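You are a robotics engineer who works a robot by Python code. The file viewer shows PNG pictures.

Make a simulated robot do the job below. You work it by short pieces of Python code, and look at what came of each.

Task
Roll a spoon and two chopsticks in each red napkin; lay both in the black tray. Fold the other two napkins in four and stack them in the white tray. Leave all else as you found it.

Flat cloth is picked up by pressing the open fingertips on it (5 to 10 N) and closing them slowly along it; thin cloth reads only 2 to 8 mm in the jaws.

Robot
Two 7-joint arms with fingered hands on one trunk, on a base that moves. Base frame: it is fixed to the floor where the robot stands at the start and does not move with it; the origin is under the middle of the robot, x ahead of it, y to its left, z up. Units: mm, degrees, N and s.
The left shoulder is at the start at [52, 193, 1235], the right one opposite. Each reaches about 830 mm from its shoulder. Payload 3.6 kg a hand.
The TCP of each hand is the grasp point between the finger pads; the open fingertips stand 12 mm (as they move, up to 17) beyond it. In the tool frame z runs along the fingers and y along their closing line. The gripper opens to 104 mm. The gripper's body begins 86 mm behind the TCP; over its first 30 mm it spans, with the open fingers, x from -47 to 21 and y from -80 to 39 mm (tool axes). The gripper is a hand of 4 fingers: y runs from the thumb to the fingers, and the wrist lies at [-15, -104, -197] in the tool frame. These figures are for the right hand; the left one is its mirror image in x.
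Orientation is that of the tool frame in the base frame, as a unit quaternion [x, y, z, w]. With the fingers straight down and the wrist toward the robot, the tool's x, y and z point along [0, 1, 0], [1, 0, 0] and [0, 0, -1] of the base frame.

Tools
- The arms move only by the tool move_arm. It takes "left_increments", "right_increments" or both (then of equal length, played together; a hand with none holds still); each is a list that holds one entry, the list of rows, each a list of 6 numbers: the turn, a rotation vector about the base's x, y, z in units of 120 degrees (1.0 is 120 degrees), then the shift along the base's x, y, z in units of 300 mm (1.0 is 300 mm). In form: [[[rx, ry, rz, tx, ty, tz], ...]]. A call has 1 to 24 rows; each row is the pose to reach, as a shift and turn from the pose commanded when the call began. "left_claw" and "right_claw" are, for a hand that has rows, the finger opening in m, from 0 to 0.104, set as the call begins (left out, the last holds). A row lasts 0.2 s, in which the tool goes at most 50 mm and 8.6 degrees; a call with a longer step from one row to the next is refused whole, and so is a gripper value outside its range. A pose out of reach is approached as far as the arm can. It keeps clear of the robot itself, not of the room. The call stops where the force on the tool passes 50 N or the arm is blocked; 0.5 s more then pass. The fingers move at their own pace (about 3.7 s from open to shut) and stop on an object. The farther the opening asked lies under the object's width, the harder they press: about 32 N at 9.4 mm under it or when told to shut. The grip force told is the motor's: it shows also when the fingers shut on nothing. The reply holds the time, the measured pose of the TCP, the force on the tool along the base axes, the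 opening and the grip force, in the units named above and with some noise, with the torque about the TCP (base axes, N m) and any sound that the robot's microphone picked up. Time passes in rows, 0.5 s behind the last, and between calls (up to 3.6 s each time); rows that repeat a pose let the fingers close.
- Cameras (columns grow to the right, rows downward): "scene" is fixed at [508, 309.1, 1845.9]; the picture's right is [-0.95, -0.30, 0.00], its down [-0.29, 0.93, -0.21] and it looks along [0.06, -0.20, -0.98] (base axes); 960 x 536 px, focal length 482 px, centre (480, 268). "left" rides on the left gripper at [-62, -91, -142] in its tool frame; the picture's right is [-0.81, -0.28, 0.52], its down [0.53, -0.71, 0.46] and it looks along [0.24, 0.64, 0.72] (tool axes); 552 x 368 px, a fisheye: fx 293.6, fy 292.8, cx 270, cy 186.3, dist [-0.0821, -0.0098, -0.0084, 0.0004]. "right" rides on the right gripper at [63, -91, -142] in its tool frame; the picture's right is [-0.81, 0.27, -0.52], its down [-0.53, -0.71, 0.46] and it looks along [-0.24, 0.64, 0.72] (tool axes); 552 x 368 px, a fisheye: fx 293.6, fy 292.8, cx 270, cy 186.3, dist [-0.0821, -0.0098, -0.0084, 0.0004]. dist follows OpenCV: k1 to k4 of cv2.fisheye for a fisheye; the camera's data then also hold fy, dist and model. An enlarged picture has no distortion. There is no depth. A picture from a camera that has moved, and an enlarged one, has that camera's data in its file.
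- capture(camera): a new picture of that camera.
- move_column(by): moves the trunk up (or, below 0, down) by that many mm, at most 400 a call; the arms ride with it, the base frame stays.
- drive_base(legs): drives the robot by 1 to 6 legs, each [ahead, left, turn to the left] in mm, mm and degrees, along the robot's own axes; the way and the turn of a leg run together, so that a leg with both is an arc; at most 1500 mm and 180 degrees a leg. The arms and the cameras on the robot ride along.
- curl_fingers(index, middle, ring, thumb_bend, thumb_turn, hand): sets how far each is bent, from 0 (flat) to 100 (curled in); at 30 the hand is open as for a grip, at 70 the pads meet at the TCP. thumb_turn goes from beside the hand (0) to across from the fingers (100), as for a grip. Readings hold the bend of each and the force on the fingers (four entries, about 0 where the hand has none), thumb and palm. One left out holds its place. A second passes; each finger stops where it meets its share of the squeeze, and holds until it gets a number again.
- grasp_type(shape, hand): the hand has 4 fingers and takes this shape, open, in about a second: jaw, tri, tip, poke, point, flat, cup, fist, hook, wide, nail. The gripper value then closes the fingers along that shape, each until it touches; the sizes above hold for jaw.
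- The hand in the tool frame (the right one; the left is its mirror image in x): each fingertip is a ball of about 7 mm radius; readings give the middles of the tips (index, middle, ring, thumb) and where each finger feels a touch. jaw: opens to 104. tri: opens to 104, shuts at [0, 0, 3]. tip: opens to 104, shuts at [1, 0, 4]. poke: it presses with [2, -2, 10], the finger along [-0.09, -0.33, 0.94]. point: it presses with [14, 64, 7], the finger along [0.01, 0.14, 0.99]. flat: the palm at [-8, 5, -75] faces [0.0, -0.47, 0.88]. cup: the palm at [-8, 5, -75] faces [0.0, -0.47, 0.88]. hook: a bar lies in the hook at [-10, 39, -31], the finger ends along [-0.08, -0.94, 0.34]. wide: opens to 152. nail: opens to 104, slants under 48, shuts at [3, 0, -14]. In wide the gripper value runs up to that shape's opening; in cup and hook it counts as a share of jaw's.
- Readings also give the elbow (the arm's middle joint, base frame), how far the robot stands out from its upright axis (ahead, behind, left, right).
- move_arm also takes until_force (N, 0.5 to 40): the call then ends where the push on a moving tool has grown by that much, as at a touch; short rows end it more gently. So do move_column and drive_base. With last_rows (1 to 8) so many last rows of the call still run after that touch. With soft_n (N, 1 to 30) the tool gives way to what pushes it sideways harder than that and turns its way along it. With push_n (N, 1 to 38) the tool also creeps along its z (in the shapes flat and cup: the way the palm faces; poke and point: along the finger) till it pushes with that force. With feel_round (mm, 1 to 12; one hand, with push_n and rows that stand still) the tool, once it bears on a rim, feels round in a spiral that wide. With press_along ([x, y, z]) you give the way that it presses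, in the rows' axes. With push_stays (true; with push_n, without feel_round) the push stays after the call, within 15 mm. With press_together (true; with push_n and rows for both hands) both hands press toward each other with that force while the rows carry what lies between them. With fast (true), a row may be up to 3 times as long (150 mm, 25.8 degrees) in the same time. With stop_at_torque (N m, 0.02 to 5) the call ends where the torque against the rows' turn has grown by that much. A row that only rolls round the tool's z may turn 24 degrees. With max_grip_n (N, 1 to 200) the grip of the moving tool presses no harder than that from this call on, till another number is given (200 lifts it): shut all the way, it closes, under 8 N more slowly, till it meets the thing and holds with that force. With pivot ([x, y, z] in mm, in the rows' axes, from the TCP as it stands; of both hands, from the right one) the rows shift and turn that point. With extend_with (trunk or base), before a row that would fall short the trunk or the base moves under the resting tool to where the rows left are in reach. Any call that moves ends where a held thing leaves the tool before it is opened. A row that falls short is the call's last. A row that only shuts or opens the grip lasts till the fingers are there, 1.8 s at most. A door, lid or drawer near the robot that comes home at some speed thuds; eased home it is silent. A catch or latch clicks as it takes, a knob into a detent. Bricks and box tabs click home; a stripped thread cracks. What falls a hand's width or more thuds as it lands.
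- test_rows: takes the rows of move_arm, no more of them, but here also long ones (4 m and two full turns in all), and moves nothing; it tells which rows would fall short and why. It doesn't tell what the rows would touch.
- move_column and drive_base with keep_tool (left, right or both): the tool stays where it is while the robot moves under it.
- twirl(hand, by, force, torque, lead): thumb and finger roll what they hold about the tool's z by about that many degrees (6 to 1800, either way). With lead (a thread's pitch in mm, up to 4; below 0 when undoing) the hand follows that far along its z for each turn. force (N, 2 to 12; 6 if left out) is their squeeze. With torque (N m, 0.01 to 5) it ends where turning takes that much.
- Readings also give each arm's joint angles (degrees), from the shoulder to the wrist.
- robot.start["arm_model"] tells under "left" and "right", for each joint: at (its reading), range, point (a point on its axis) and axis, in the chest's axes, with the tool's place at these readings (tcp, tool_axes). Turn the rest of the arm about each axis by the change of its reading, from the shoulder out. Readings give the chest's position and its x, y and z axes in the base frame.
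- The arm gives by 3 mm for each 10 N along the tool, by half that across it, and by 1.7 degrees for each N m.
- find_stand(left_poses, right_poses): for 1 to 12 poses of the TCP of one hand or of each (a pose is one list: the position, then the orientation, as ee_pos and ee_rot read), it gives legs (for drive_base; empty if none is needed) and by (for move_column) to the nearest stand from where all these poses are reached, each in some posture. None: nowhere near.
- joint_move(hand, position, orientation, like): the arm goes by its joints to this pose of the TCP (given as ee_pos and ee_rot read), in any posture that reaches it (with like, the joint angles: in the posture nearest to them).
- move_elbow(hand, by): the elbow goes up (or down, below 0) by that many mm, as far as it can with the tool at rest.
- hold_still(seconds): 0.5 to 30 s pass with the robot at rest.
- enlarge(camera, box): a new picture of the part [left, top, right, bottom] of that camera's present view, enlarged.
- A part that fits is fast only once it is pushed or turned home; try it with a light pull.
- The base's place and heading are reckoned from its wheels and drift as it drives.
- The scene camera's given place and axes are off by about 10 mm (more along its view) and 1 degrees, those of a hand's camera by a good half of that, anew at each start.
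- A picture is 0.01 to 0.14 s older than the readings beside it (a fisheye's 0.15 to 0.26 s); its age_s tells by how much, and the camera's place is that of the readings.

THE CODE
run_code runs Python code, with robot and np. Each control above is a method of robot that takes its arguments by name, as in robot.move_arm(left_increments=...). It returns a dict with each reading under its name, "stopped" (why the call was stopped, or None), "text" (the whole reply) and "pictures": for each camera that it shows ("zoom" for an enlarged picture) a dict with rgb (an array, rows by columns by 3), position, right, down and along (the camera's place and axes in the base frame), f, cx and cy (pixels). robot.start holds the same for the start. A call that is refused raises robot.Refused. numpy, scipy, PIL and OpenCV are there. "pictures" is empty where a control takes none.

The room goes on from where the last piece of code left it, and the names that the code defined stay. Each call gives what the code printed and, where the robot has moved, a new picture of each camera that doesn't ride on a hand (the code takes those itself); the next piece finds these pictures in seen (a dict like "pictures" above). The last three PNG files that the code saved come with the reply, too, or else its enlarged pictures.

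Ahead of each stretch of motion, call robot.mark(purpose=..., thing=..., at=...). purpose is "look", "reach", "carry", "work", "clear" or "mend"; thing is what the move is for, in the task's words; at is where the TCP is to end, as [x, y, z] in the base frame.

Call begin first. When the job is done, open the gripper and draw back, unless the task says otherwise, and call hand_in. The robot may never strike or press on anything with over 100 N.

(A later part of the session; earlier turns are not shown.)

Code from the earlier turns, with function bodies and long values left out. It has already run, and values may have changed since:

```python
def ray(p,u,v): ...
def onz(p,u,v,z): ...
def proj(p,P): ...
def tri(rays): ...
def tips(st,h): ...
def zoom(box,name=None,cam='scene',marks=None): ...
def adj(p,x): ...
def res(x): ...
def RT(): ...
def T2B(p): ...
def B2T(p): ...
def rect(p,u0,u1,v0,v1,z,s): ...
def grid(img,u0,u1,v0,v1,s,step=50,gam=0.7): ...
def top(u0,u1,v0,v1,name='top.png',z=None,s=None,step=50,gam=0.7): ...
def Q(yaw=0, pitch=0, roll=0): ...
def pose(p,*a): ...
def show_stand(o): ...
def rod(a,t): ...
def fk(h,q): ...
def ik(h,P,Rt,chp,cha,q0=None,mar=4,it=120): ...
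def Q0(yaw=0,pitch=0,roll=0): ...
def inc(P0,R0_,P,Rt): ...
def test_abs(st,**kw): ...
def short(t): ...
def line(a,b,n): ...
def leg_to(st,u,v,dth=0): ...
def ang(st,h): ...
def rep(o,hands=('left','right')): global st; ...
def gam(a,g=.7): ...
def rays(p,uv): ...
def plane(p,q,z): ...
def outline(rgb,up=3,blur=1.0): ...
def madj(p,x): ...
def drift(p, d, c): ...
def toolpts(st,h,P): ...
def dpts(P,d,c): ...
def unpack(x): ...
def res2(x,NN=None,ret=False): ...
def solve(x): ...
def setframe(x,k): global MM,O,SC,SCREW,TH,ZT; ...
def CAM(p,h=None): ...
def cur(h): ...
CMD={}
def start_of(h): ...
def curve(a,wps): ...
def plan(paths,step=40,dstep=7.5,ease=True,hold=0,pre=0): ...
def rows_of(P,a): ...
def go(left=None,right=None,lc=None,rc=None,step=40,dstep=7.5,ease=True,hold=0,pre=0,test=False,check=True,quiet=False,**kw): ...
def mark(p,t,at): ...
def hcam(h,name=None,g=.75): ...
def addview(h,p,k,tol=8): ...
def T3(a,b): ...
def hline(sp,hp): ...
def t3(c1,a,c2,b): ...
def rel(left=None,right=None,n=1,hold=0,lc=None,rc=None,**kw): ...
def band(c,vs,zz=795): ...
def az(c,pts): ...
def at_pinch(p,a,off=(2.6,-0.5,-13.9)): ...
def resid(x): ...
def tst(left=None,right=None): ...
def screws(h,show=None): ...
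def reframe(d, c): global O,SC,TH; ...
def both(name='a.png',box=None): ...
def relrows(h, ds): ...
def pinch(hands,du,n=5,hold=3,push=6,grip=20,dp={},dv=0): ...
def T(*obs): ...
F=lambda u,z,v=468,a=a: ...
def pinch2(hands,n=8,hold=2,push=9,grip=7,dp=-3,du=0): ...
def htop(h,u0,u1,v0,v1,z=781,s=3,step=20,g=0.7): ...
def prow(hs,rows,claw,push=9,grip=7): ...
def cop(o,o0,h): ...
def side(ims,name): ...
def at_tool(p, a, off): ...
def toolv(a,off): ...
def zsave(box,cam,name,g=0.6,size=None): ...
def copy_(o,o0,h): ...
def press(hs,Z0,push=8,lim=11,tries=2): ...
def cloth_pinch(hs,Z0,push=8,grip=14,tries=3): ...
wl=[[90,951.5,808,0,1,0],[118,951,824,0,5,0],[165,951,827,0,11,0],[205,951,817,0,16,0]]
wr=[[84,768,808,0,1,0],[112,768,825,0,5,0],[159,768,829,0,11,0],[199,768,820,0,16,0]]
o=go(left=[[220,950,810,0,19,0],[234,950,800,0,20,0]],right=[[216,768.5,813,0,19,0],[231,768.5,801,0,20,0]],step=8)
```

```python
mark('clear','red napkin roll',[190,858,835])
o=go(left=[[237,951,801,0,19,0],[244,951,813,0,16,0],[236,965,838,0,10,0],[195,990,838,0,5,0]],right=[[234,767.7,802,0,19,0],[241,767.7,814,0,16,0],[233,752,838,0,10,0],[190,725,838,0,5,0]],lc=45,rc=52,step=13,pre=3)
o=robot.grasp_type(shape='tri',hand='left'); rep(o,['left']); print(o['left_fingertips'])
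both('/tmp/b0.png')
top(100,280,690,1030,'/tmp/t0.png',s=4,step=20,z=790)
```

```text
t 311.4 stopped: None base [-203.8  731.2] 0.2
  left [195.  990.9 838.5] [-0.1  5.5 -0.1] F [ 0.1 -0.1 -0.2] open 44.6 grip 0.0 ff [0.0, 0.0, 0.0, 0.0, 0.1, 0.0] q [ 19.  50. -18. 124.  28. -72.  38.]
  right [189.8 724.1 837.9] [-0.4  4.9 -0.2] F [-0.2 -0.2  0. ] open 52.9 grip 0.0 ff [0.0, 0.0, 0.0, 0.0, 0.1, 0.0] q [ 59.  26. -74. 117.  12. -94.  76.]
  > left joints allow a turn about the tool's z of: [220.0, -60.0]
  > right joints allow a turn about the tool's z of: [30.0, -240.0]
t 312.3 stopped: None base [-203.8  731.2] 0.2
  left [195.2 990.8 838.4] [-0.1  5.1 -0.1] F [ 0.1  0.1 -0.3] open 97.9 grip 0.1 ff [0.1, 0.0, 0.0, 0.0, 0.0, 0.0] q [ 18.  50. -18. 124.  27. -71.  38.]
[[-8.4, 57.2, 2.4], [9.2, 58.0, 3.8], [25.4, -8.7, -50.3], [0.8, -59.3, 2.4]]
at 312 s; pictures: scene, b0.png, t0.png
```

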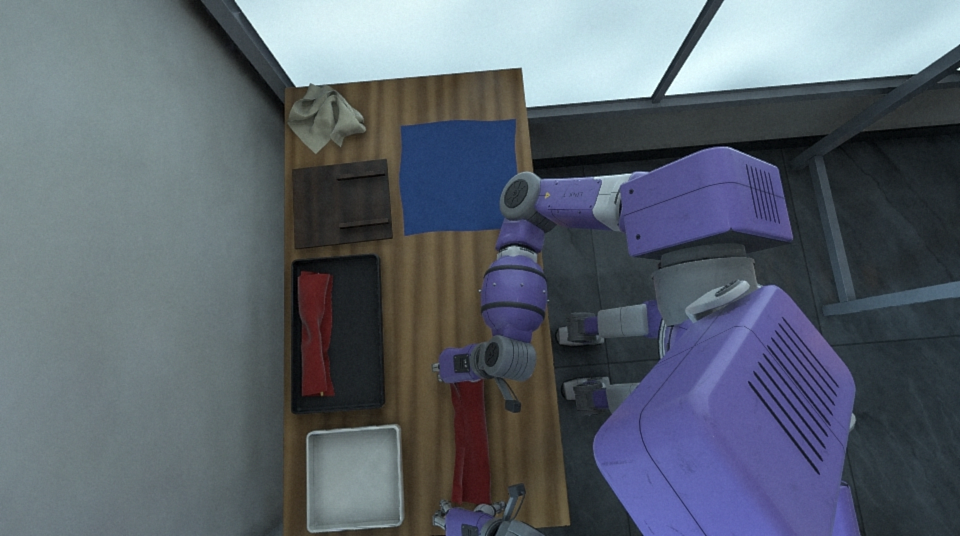

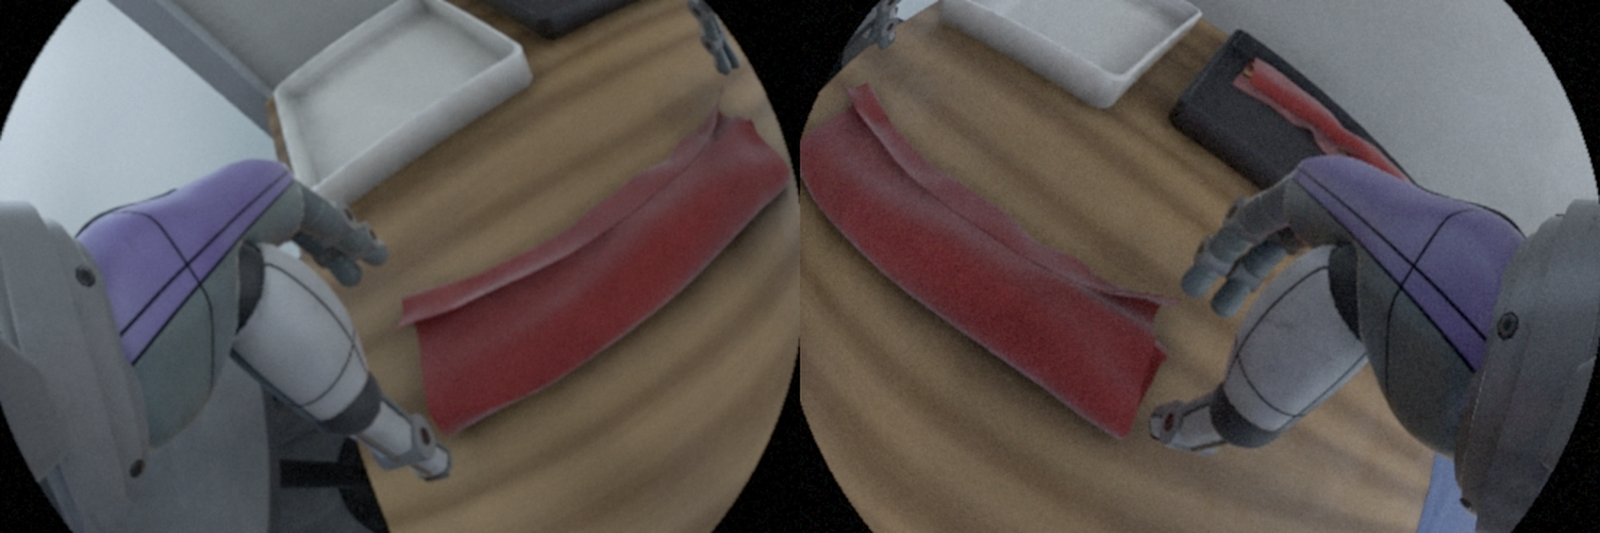

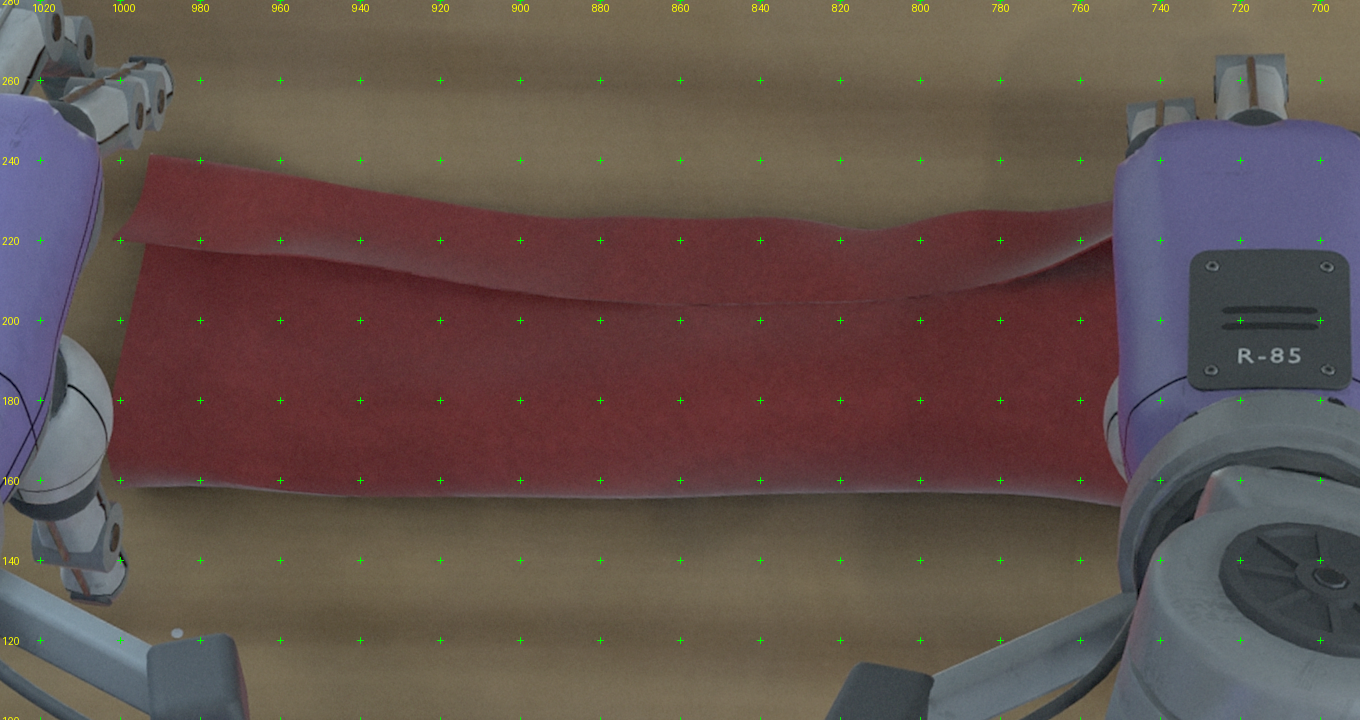

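```python
side([htop('left',120,280,900,1040,s=5,z=788),htop('right',120,280,680,820,s=5,z=788)],'/tmp/h.png')
for u,p in [(440,0),(460,0),(460,-8),(470,-10)]:
    print(u,p,end=' ');go(left=[[300,900,870,0,0,0],[400,750,865,0,p/2,0],[u,748,802,0,p,0]],right=[[300,645,870,0,0,0],[400,495,865,0,p/2,0],[u,493,802,0,p,0]],test=True,step=40)
```

```text
440 0 12 rows: every row is in reach
460 0 12 rows: every row is in reach
460 -8 12 rows: every row is in reach
470 -10 12 rows: every row is in reach
at 312 s; pictures: scene, h.png
```

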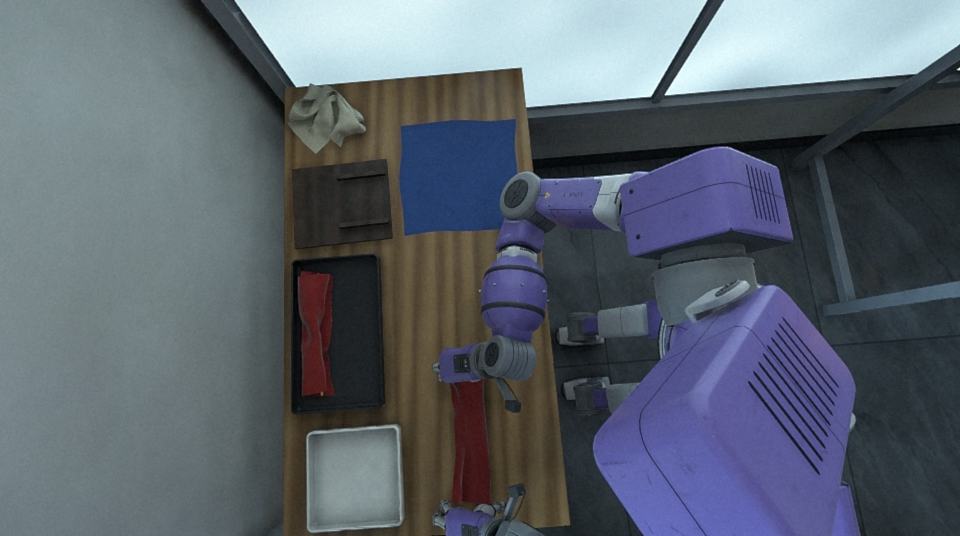

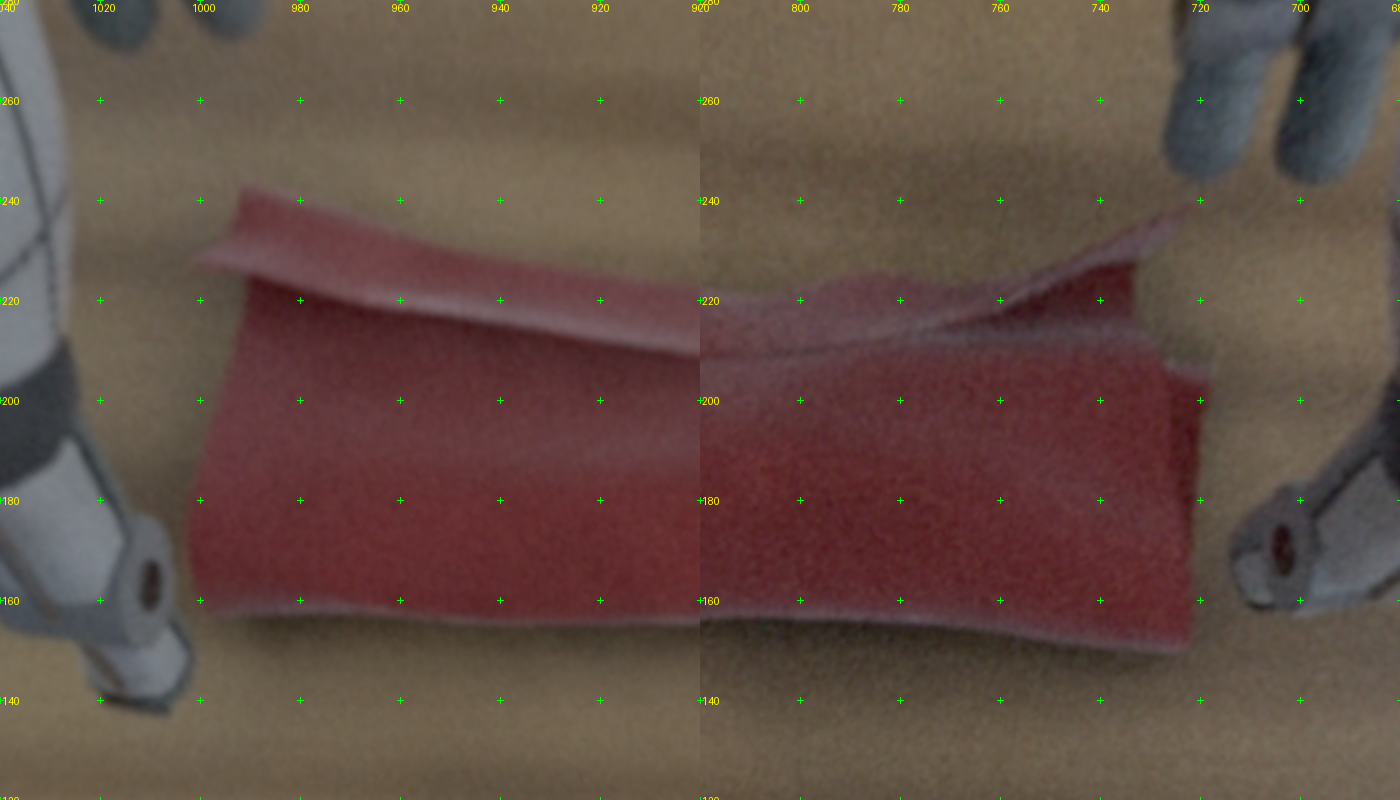

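```python
mark('reach','red napkin roll',[179,858,794])
o=go(left=[[184,987,822,0,2,0],[180,986,806,0,1,0]],right=[[181,729,822,0,2,0],[178,730,806,0,1,0]],lc=46,rc=58,step=5,hold=1)
Z0=o
o=go(left=[[180,986,793,0,1,0]],right=[[178,730,793,0,1,0]],step=4,until_force=2.5)
print(o['left_fingertips'],o['right_fingertips'])
both('/tmp/b1.png',box=[120,110,400,368])
```

```text
t 314.6 stopped: None base [-203.8  731.2] 0.2
  left [180.3 986.5 805.9] [-0.1  1.2 -0.1] F [ 0.1 -0.3  0.1] open 45.4 grip 0.0 ff [0.1, 0.0, 0.0, 0.0, 0.0, 0.0] q [ 10.  49. -18. 123.  18. -62.  41.]
  right [177.7 729.5 805.9] [-0.3  1.1 -0. ] F [-0.6  0.2 -0.1] open 56.9 grip 0.0 ff [0.0, 0.1, 0.0, 0.0, 0.0, 0.0] q [ 56.  26. -78. 116.   3. -90.  80.]
  > left joints allow a turn about the tool's z of: [230.0, -110.0]
  > right joints allow a turn about the tool's z of: [40.0, -250.0]
t 316.6 stopped: stopped in row 5 (left hand): the force on the tool changed by as much as was asked; the commanded pose now lies on the row's line, as far along as the tool got base [-203.8  731.2] 0.2
  left [180.9 986.4 794.9] [-0.1  1.1 -0. ] F [-0.2  0.2  1.7] open 45.4 grip 0.0 ff [0.0, 0.1, 0.0, 0.0, 0.0, 0.0] q [ 10.  48. -18. 122.  17. -61.  40.]
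  right [177.6 729.2 793.5] [-0.3  1.1 -0. ] F [-0.2  0.1  0.1] open 56.9 grip 0.0 ff [0.1, 0.1, 0.0, 0.0, 0.0, 0.1] q [ 55.  25. -79. 114.   2. -88.  80.]
  > left joints allow a turn about the tool's z of: [220.0, -130.0]
  > right joints allow a turn about the tool's z of: [40.0, -80.0]
  > stopped in row 5 (left hand): the force on the tool changed by as much as was asked; the commanded pose now lies on the row's line, as far along as the tool got
[[-8.9, 30.9, 3.5], [8.7, 29.9, 3.5], [24.7, -7.3, -54.8], [0.1, -31.1, 3.0]] [[9.2, 35.7, 4.4], [-8.8, 36.0, 3.8], [-24.6, -7.1, -55.9], [-0.2, -37.2, 3.4]]
at 317 s; pictures: scene, b1.png
```

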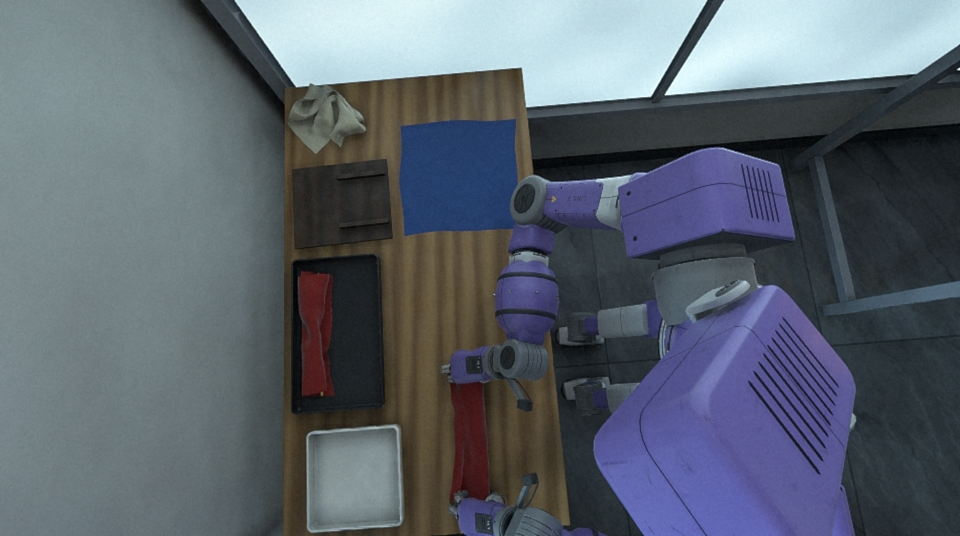

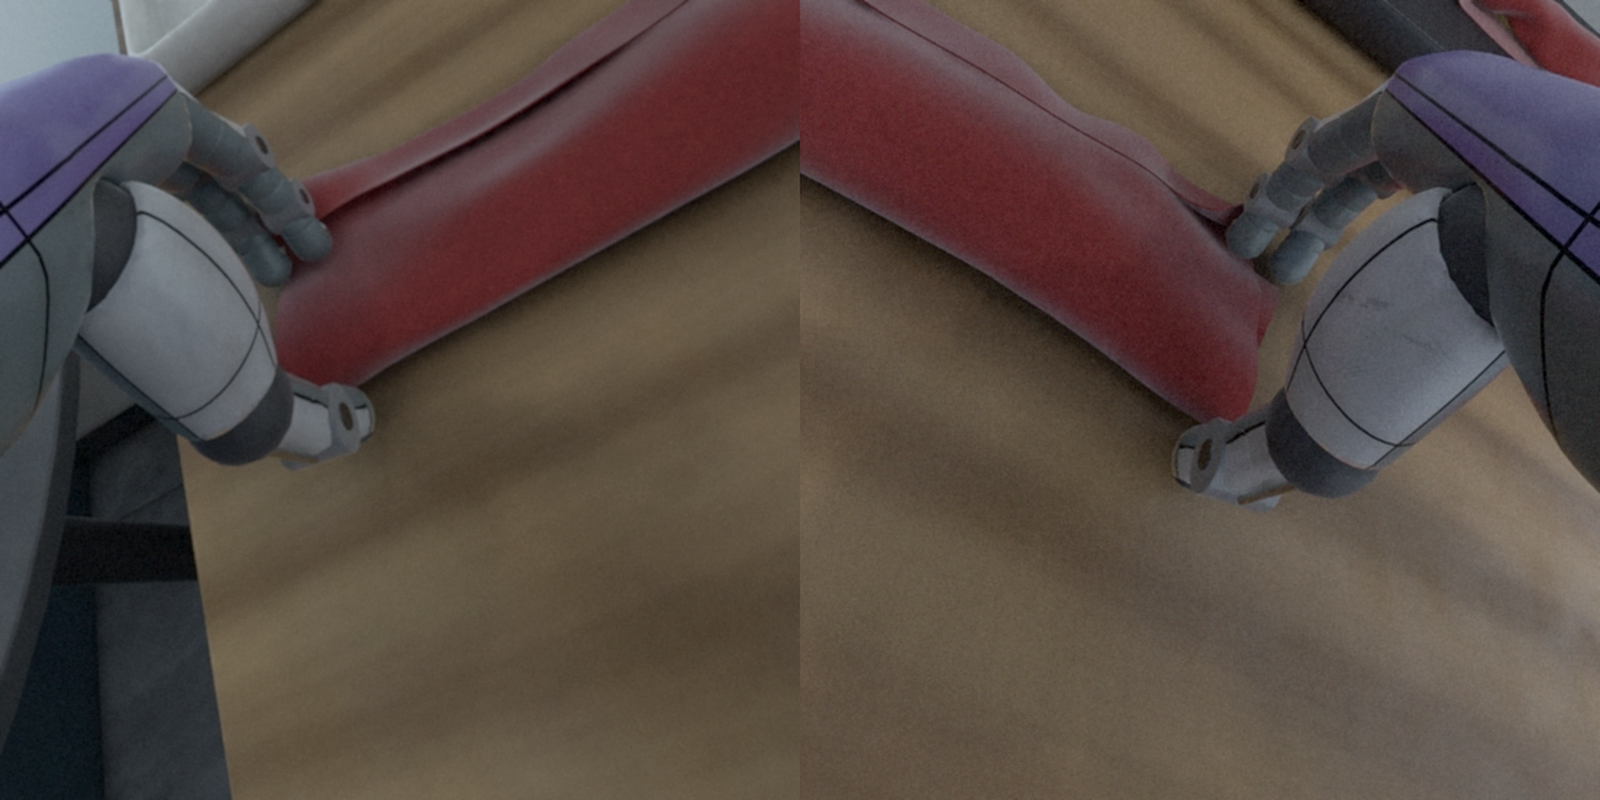

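```python
CMD.clear()
o=go(left=[[180.9,986.4,794.9,0,1,0],[180.9,986,794.5,0,0.5,0]],right=[[177.6,732,794.5,0,1,0],[177.6,735,793.2,0,0.5,0]],step=3,quiet=True)
o=go(left=[[180.9,985,794.3,0,0,0]],right=[[177.6,736,793.2,0,0,0]],lc=0,rc=0,hold=9,max_grip_n=8)
print(o['left_fingertips'],o['right_fingertips'],o.get('left_touch'),o.get('right_touch'))
both('/tmp/b1.png',box=[120,110,400,368])
top(100,280,690,1030,'/tmp/t0.png',s=4,step=20,z=790)
```

```text
t 321.0 stopped: None base [-203.7  731.1] 0.2
  left [180.6 984.5 794.5] [-0.1  0.   0. ] F [ 0.8 -0.8  2.9] open 0.0 grip 8.6 ff [0.0, 0.0, 0.1, 0.0, 0.0, 0.0] q [ 10.  47. -18. 122.  15. -60.  41.]
  right [178.1 736.  794.5] [-0.  -0.3 -0.1] F [0.1 0.4 2.7] open 0.0 grip 7.7 ff [0.1, 0.0, 0.0, 0.1, 0.1, 0.0] q [ 54.  24. -80. 113.   0. -89.  80.]
  > left joints allow a turn about the tool's z of: [230.0, -110.0]
  > right joints allow a turn about the tool's z of: [70.0, -80.0]
[[-8.9, 1.9, 4.1], [8.4, 3.4, 5.2], [24.8, -7.2, -59.1], [2.6, -12.4, 3.8]] [[9.1, 5.5, 5.4], [-8.4, 4.8, 4.7], [-24.6, -7.1, -55.9], [-1.6, -13.6, 3.6]] None None
at 322 s; pictures: scene, b1.png, t0.png
```

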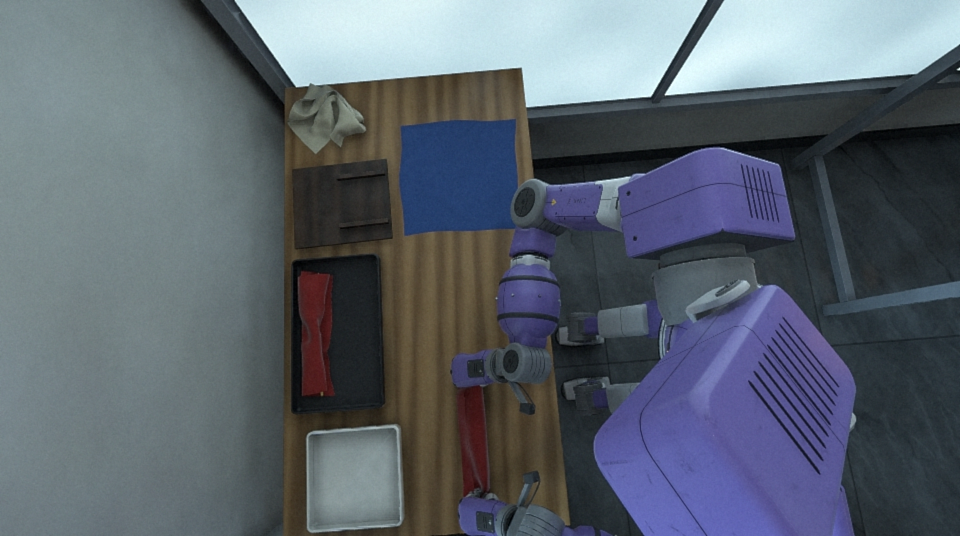

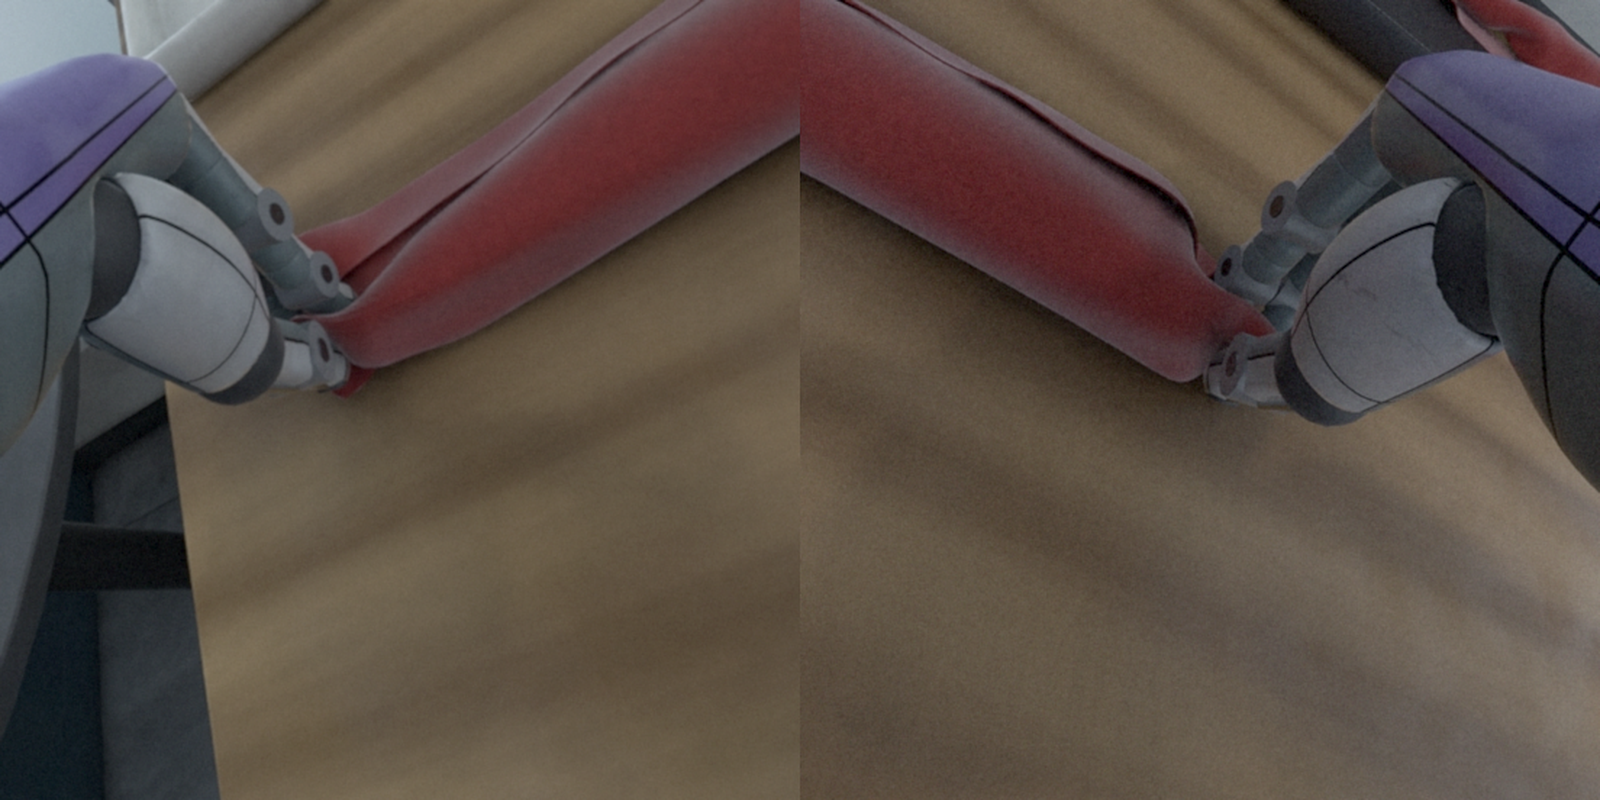

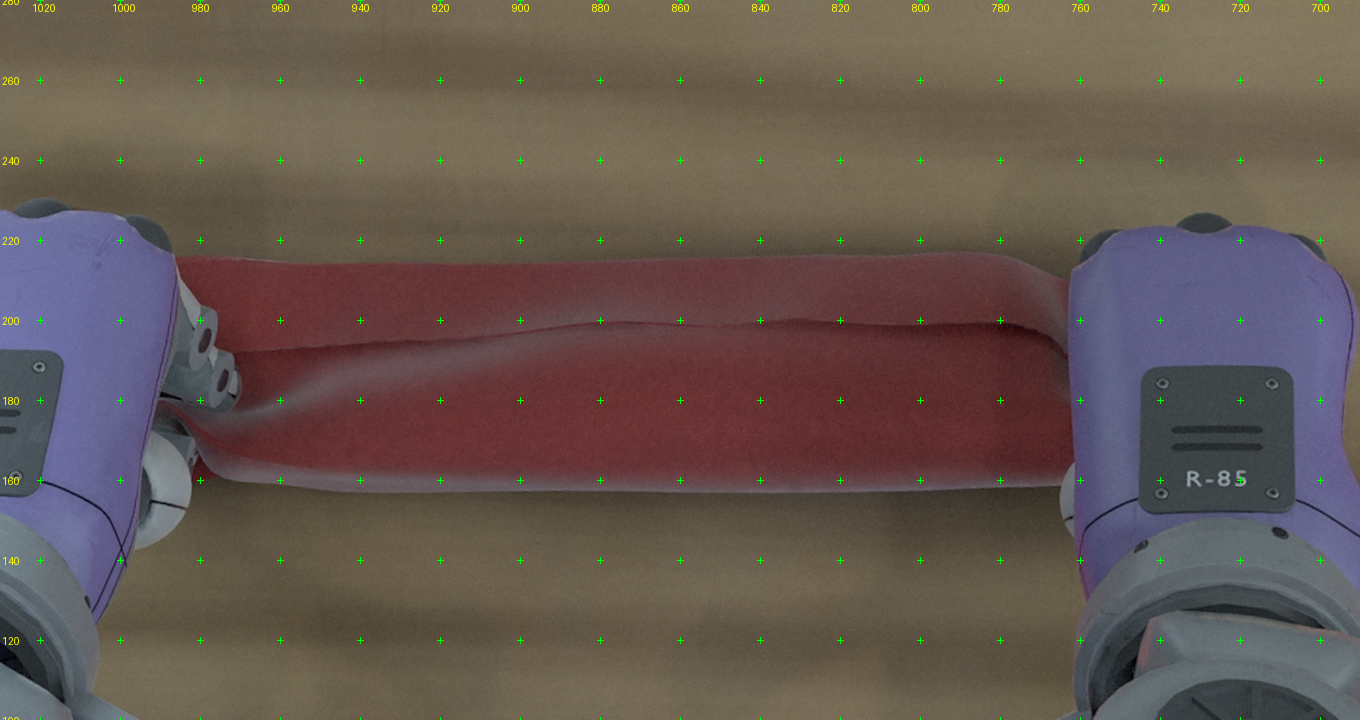

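```python
mark('carry','red napkin roll',[440,620,802])
o=go(left=[[181,984.5,808,0,0,0],[186,978,835,0,0,0],[205,950,860,0,0,0]],right=[[179,736.5,808,0,0,0],[184,730,835,0,0,0],[203,702,860,0,0,0]],step=12,max_grip_n=10)
both('/tmp/b0.png')
top(100,300,660,1000,'/tmp/t0.png',s=4,step=20,z=850)
```

```text
t 323.8 stopped: None base [-203.8  731.2] 0.2
  left [204.1 949.5 859.1] [-0.1  0.1  0.1] F [-0.1 -0.3 -0.5] open 0.0 grip 9.8 ff [0.0, 0.0, 0.1, 0.0, 0.0, 0.1] q [ 21.  44. -21. 129.  18. -76.  41.]
  right [203.4 702.  860.3] [-0.  -0.2 -0.1] F [-0.5 -0.  -1. ] open 0.0 grip 10.4 ff [0.1, 0.1, 0.0, 0.0, 0.0, 0.0] q [ 60.  30. -73. 122.  10. -94.  75.]
  > left joints allow a turn about the tool's z of: [230.0, -90.0]
  > right joints allow a turn about the tool's z of: [30.0, -250.0]
at 324 s; pictures: scene, b0.png, t0.png
```

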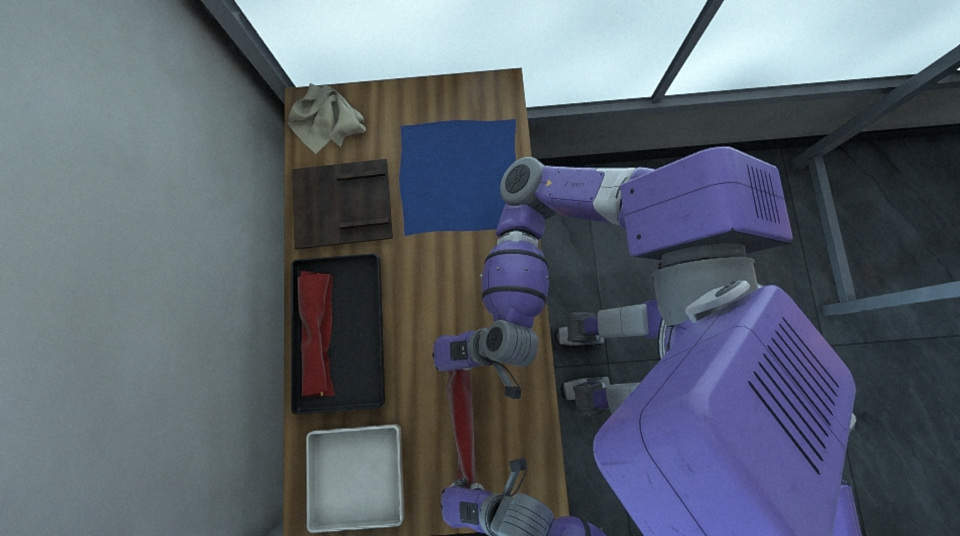

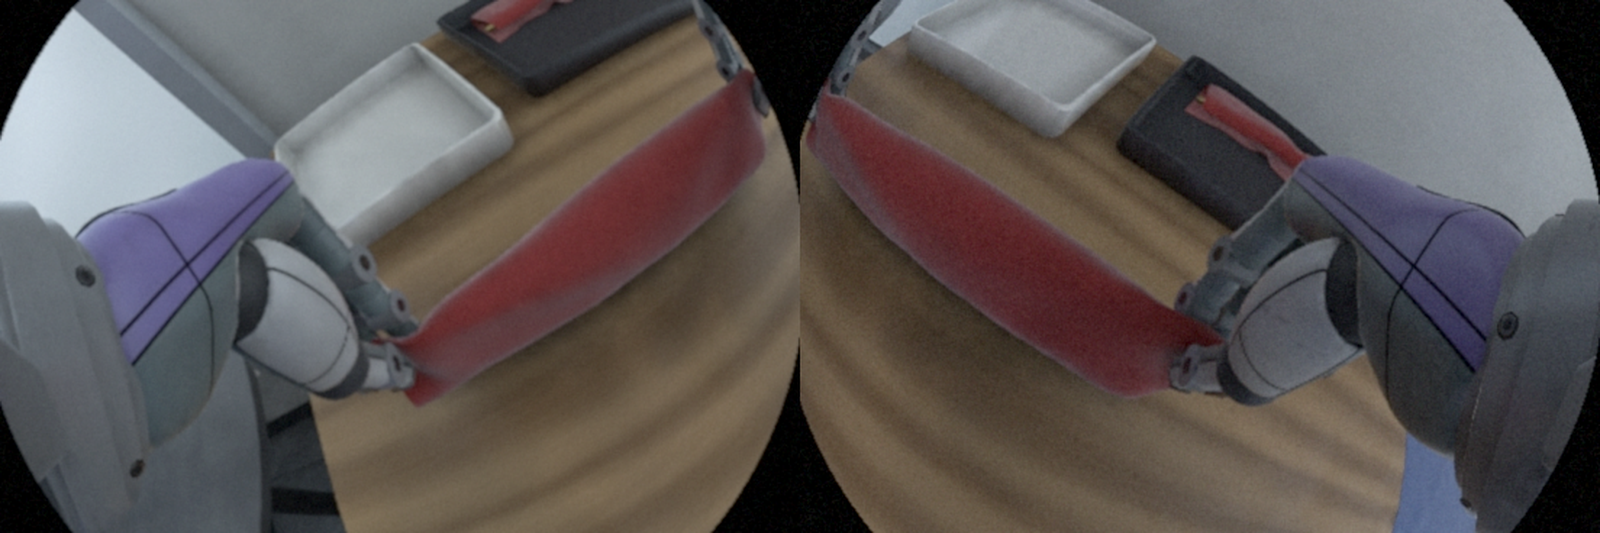

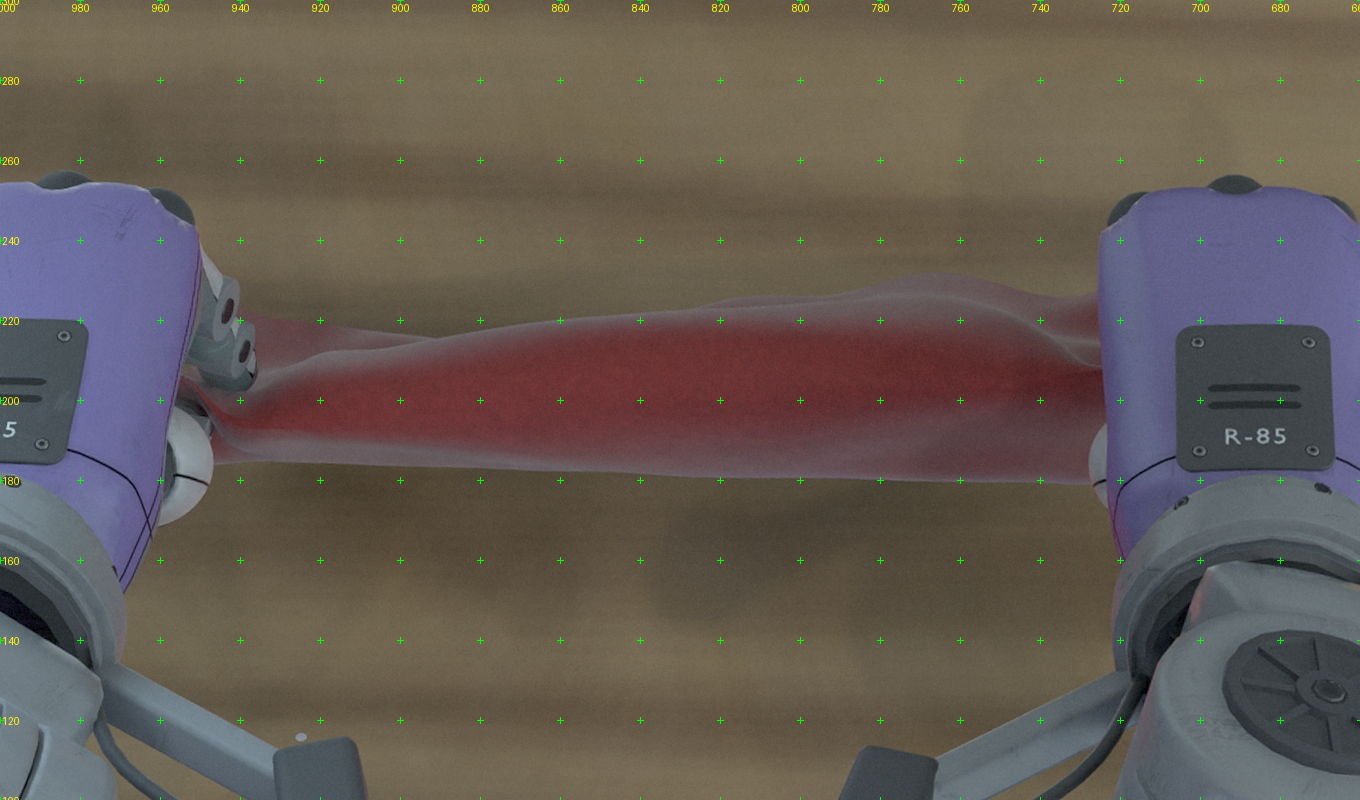

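```python
def two(ws,sep): 
    return dict(left=[[w[0]+1,w[1]+sep/2]+list(w[2:]) for w in ws],right=[[w[0]-1,w[1]-sep/2]+list(w[2:]) for w in ws])
ws=[[262,735,872,0,0,0],[345,640,872,0,0,0],[385,621,856,0,0,0],[415,621,833,0,-1,0],[447,621,815,0,-2,0]]
go(**two(ws,248),step=22,test=True)
o=go(**two(ws,248),step=22)
both('/tmp/b0.png')
top(350,600,430,810,'/tmp/t0.png',s=3.5,step=20,z=795)
```

```text
18 rows: every row is in reach
t 328.0 stopped: None base [-203.8  731.2] 0.2
  left [447.6 745.4 814.5] [-0.1 -1.5  0.2] F [ 0.3 -0.4  0.1] open 0.0 grip 10.1 ff [0.0, 0.1, 0.0, 0.0, 0.0, 0.0] q [ 68.  -0. -44.  52.   6. -58.  40.]
  right [445.6 497.2 815.4] [ 0.1 -2.2  0.1] F [-0.6  0.2 -0.1] open 0.0 grip 9.9 ff [0.1, 0.0, 0.0, 0.1, 0.1, 0.0] q [ 73.  34. -63.  64.  39. -45.  36.]
  > left joints allow a turn about the tool's z of: [50.0, -40.0]
  > right joints allow a turn about the tool's z of: [70.0, -20.0]
at 328 s; pictures: scene, b0.png, t0.png
```

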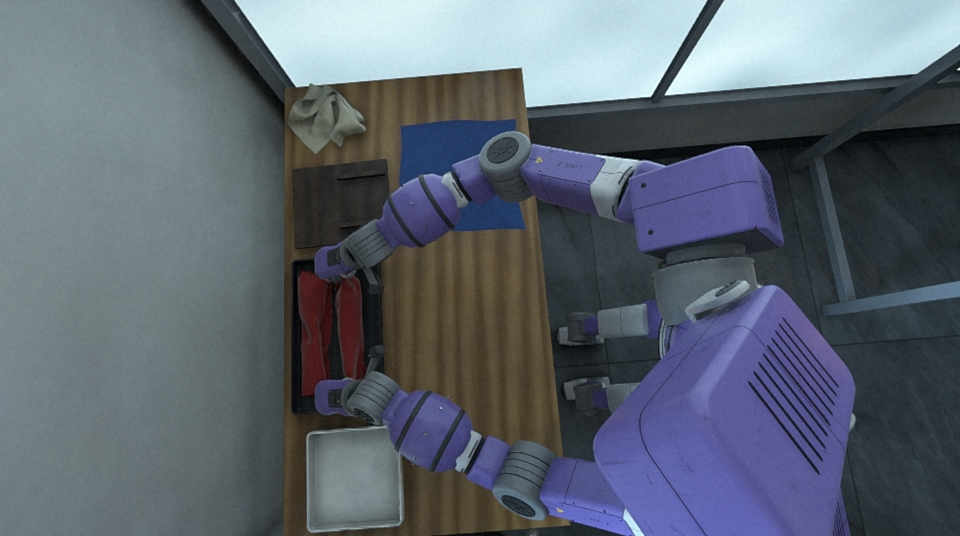

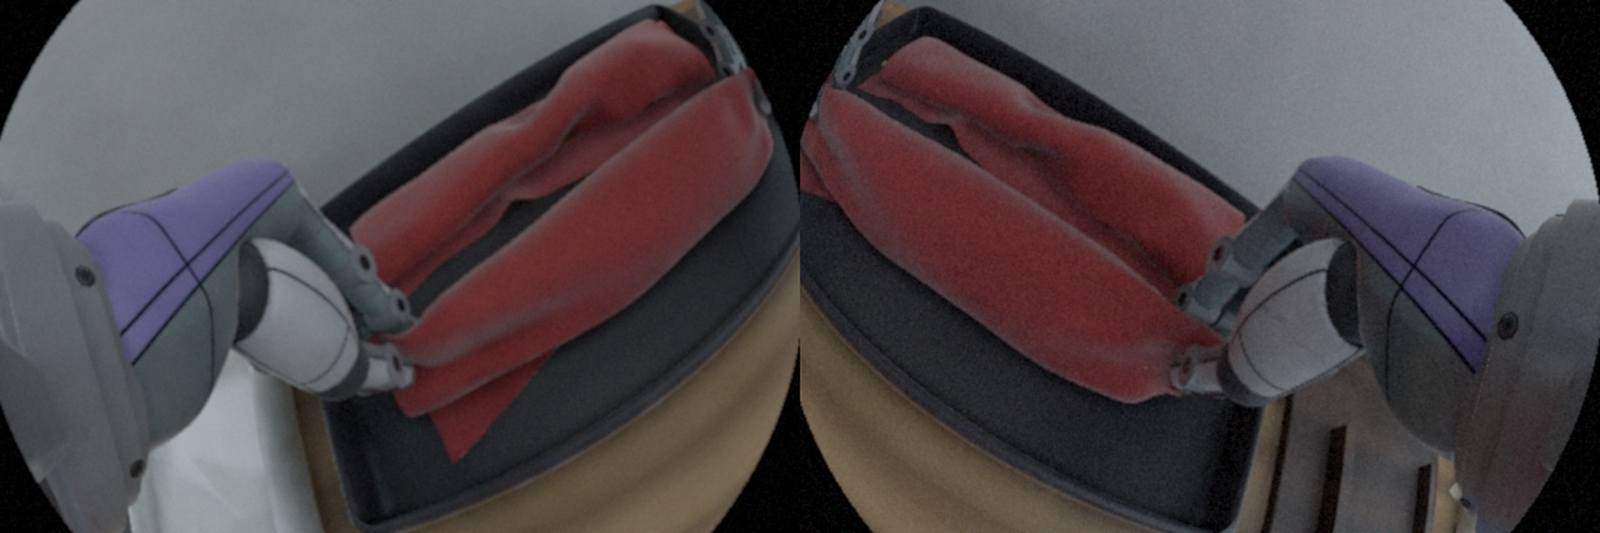

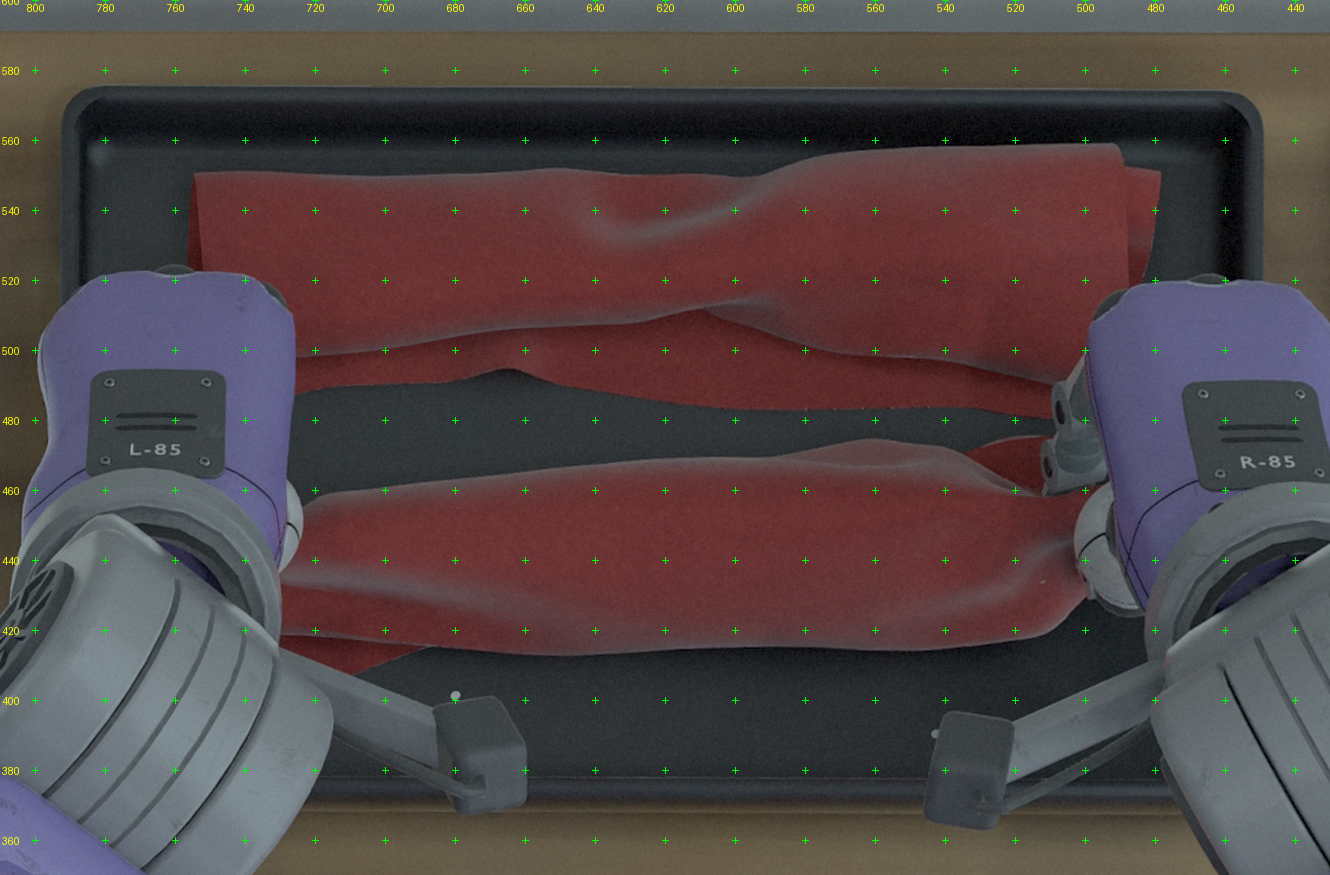

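```python
o=go(**two([[442,621,806,0,-5,0]],246),step=4,until_force=2.5)
mark('clear','red napkin roll',[420,620,870])
CMD.clear()
cl_,cr_=cur('left'),cur('right')
o=go(left=[list(cl_+[0,1,1,0,0,0])],right=[list(cr_+[0,-1,1,0,0,0])],lc=26,rc=26,hold=3,quiet=True)
o=go(left=[[440,752,830,0,-5,0],[395,770,868,0,-3,0],[330,800,880,0,0,0]],right=[[438,490,830,0,-5,0],[393,478,868,0,-3,0],[330,470,880,0,0,0]],step=28)
both('/tmp/b0.png')
top(350,600,430,810,'/tmp/t0.png',s=3.5,step=20,z=795)
```

```text
t 329.3 stopped: None base [-203.7  731.1] 0.2
  left [442.  743.8 806.4] [-0.1 -4.5 -0. ] F [ 0.  -0.4  1.1] open 0.0 grip 10.2 ff [0.0, 0.0, 0.1, 0.0, 0.0, 0.0] q [ 65.   1. -44.  56.   2. -56.  43.]
  right [441.3 498.5 806.8] [ 0.  -4.9 -0.3] F [-0.4  0.3  0.6] open 0.0 grip 9.7 ff [0.0, 0.0, 0.1, 0.0, 0.0, 0.0] q [ 70.  35. -63.  66.  33. -42.  40.]
  > left joints allow a turn about the tool's z of: [60.0, -40.0]
  > right joints allow a turn about the tool's z of: [80.0, -20.0]
t 332.5 stopped: None base [-203.7  731.1] 0.2
  left [330.1 800.5 878.9] [ 0.1 -0.6  0.1] F [ 0.1 -0.3 -0.2] open 25.9 grip 0.0 ff [0.0, 0.1, 0.0, 0.0, 0.0, 0.1] q [ 52.  18. -41. 102.   9. -85.  42.]
  right [330.2 469.6 879.3] [-0.2 -0.5  0.3] F [-0.1 -0.1  0.2] open 26.6 grip 0.0 ff [0.0, 0.0, 0.1, 0.0, 0.1, 0.1] q [ 65.  58. -60. 103.  38. -58.  49.]
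  > left joints allow a turn about the tool's z of: [140.0, -90.0]
  > right joints allow a turn about the tool's z of: [160.0, -130.0]
at 332 s; pictures: scene, b0.png, t0.png
```

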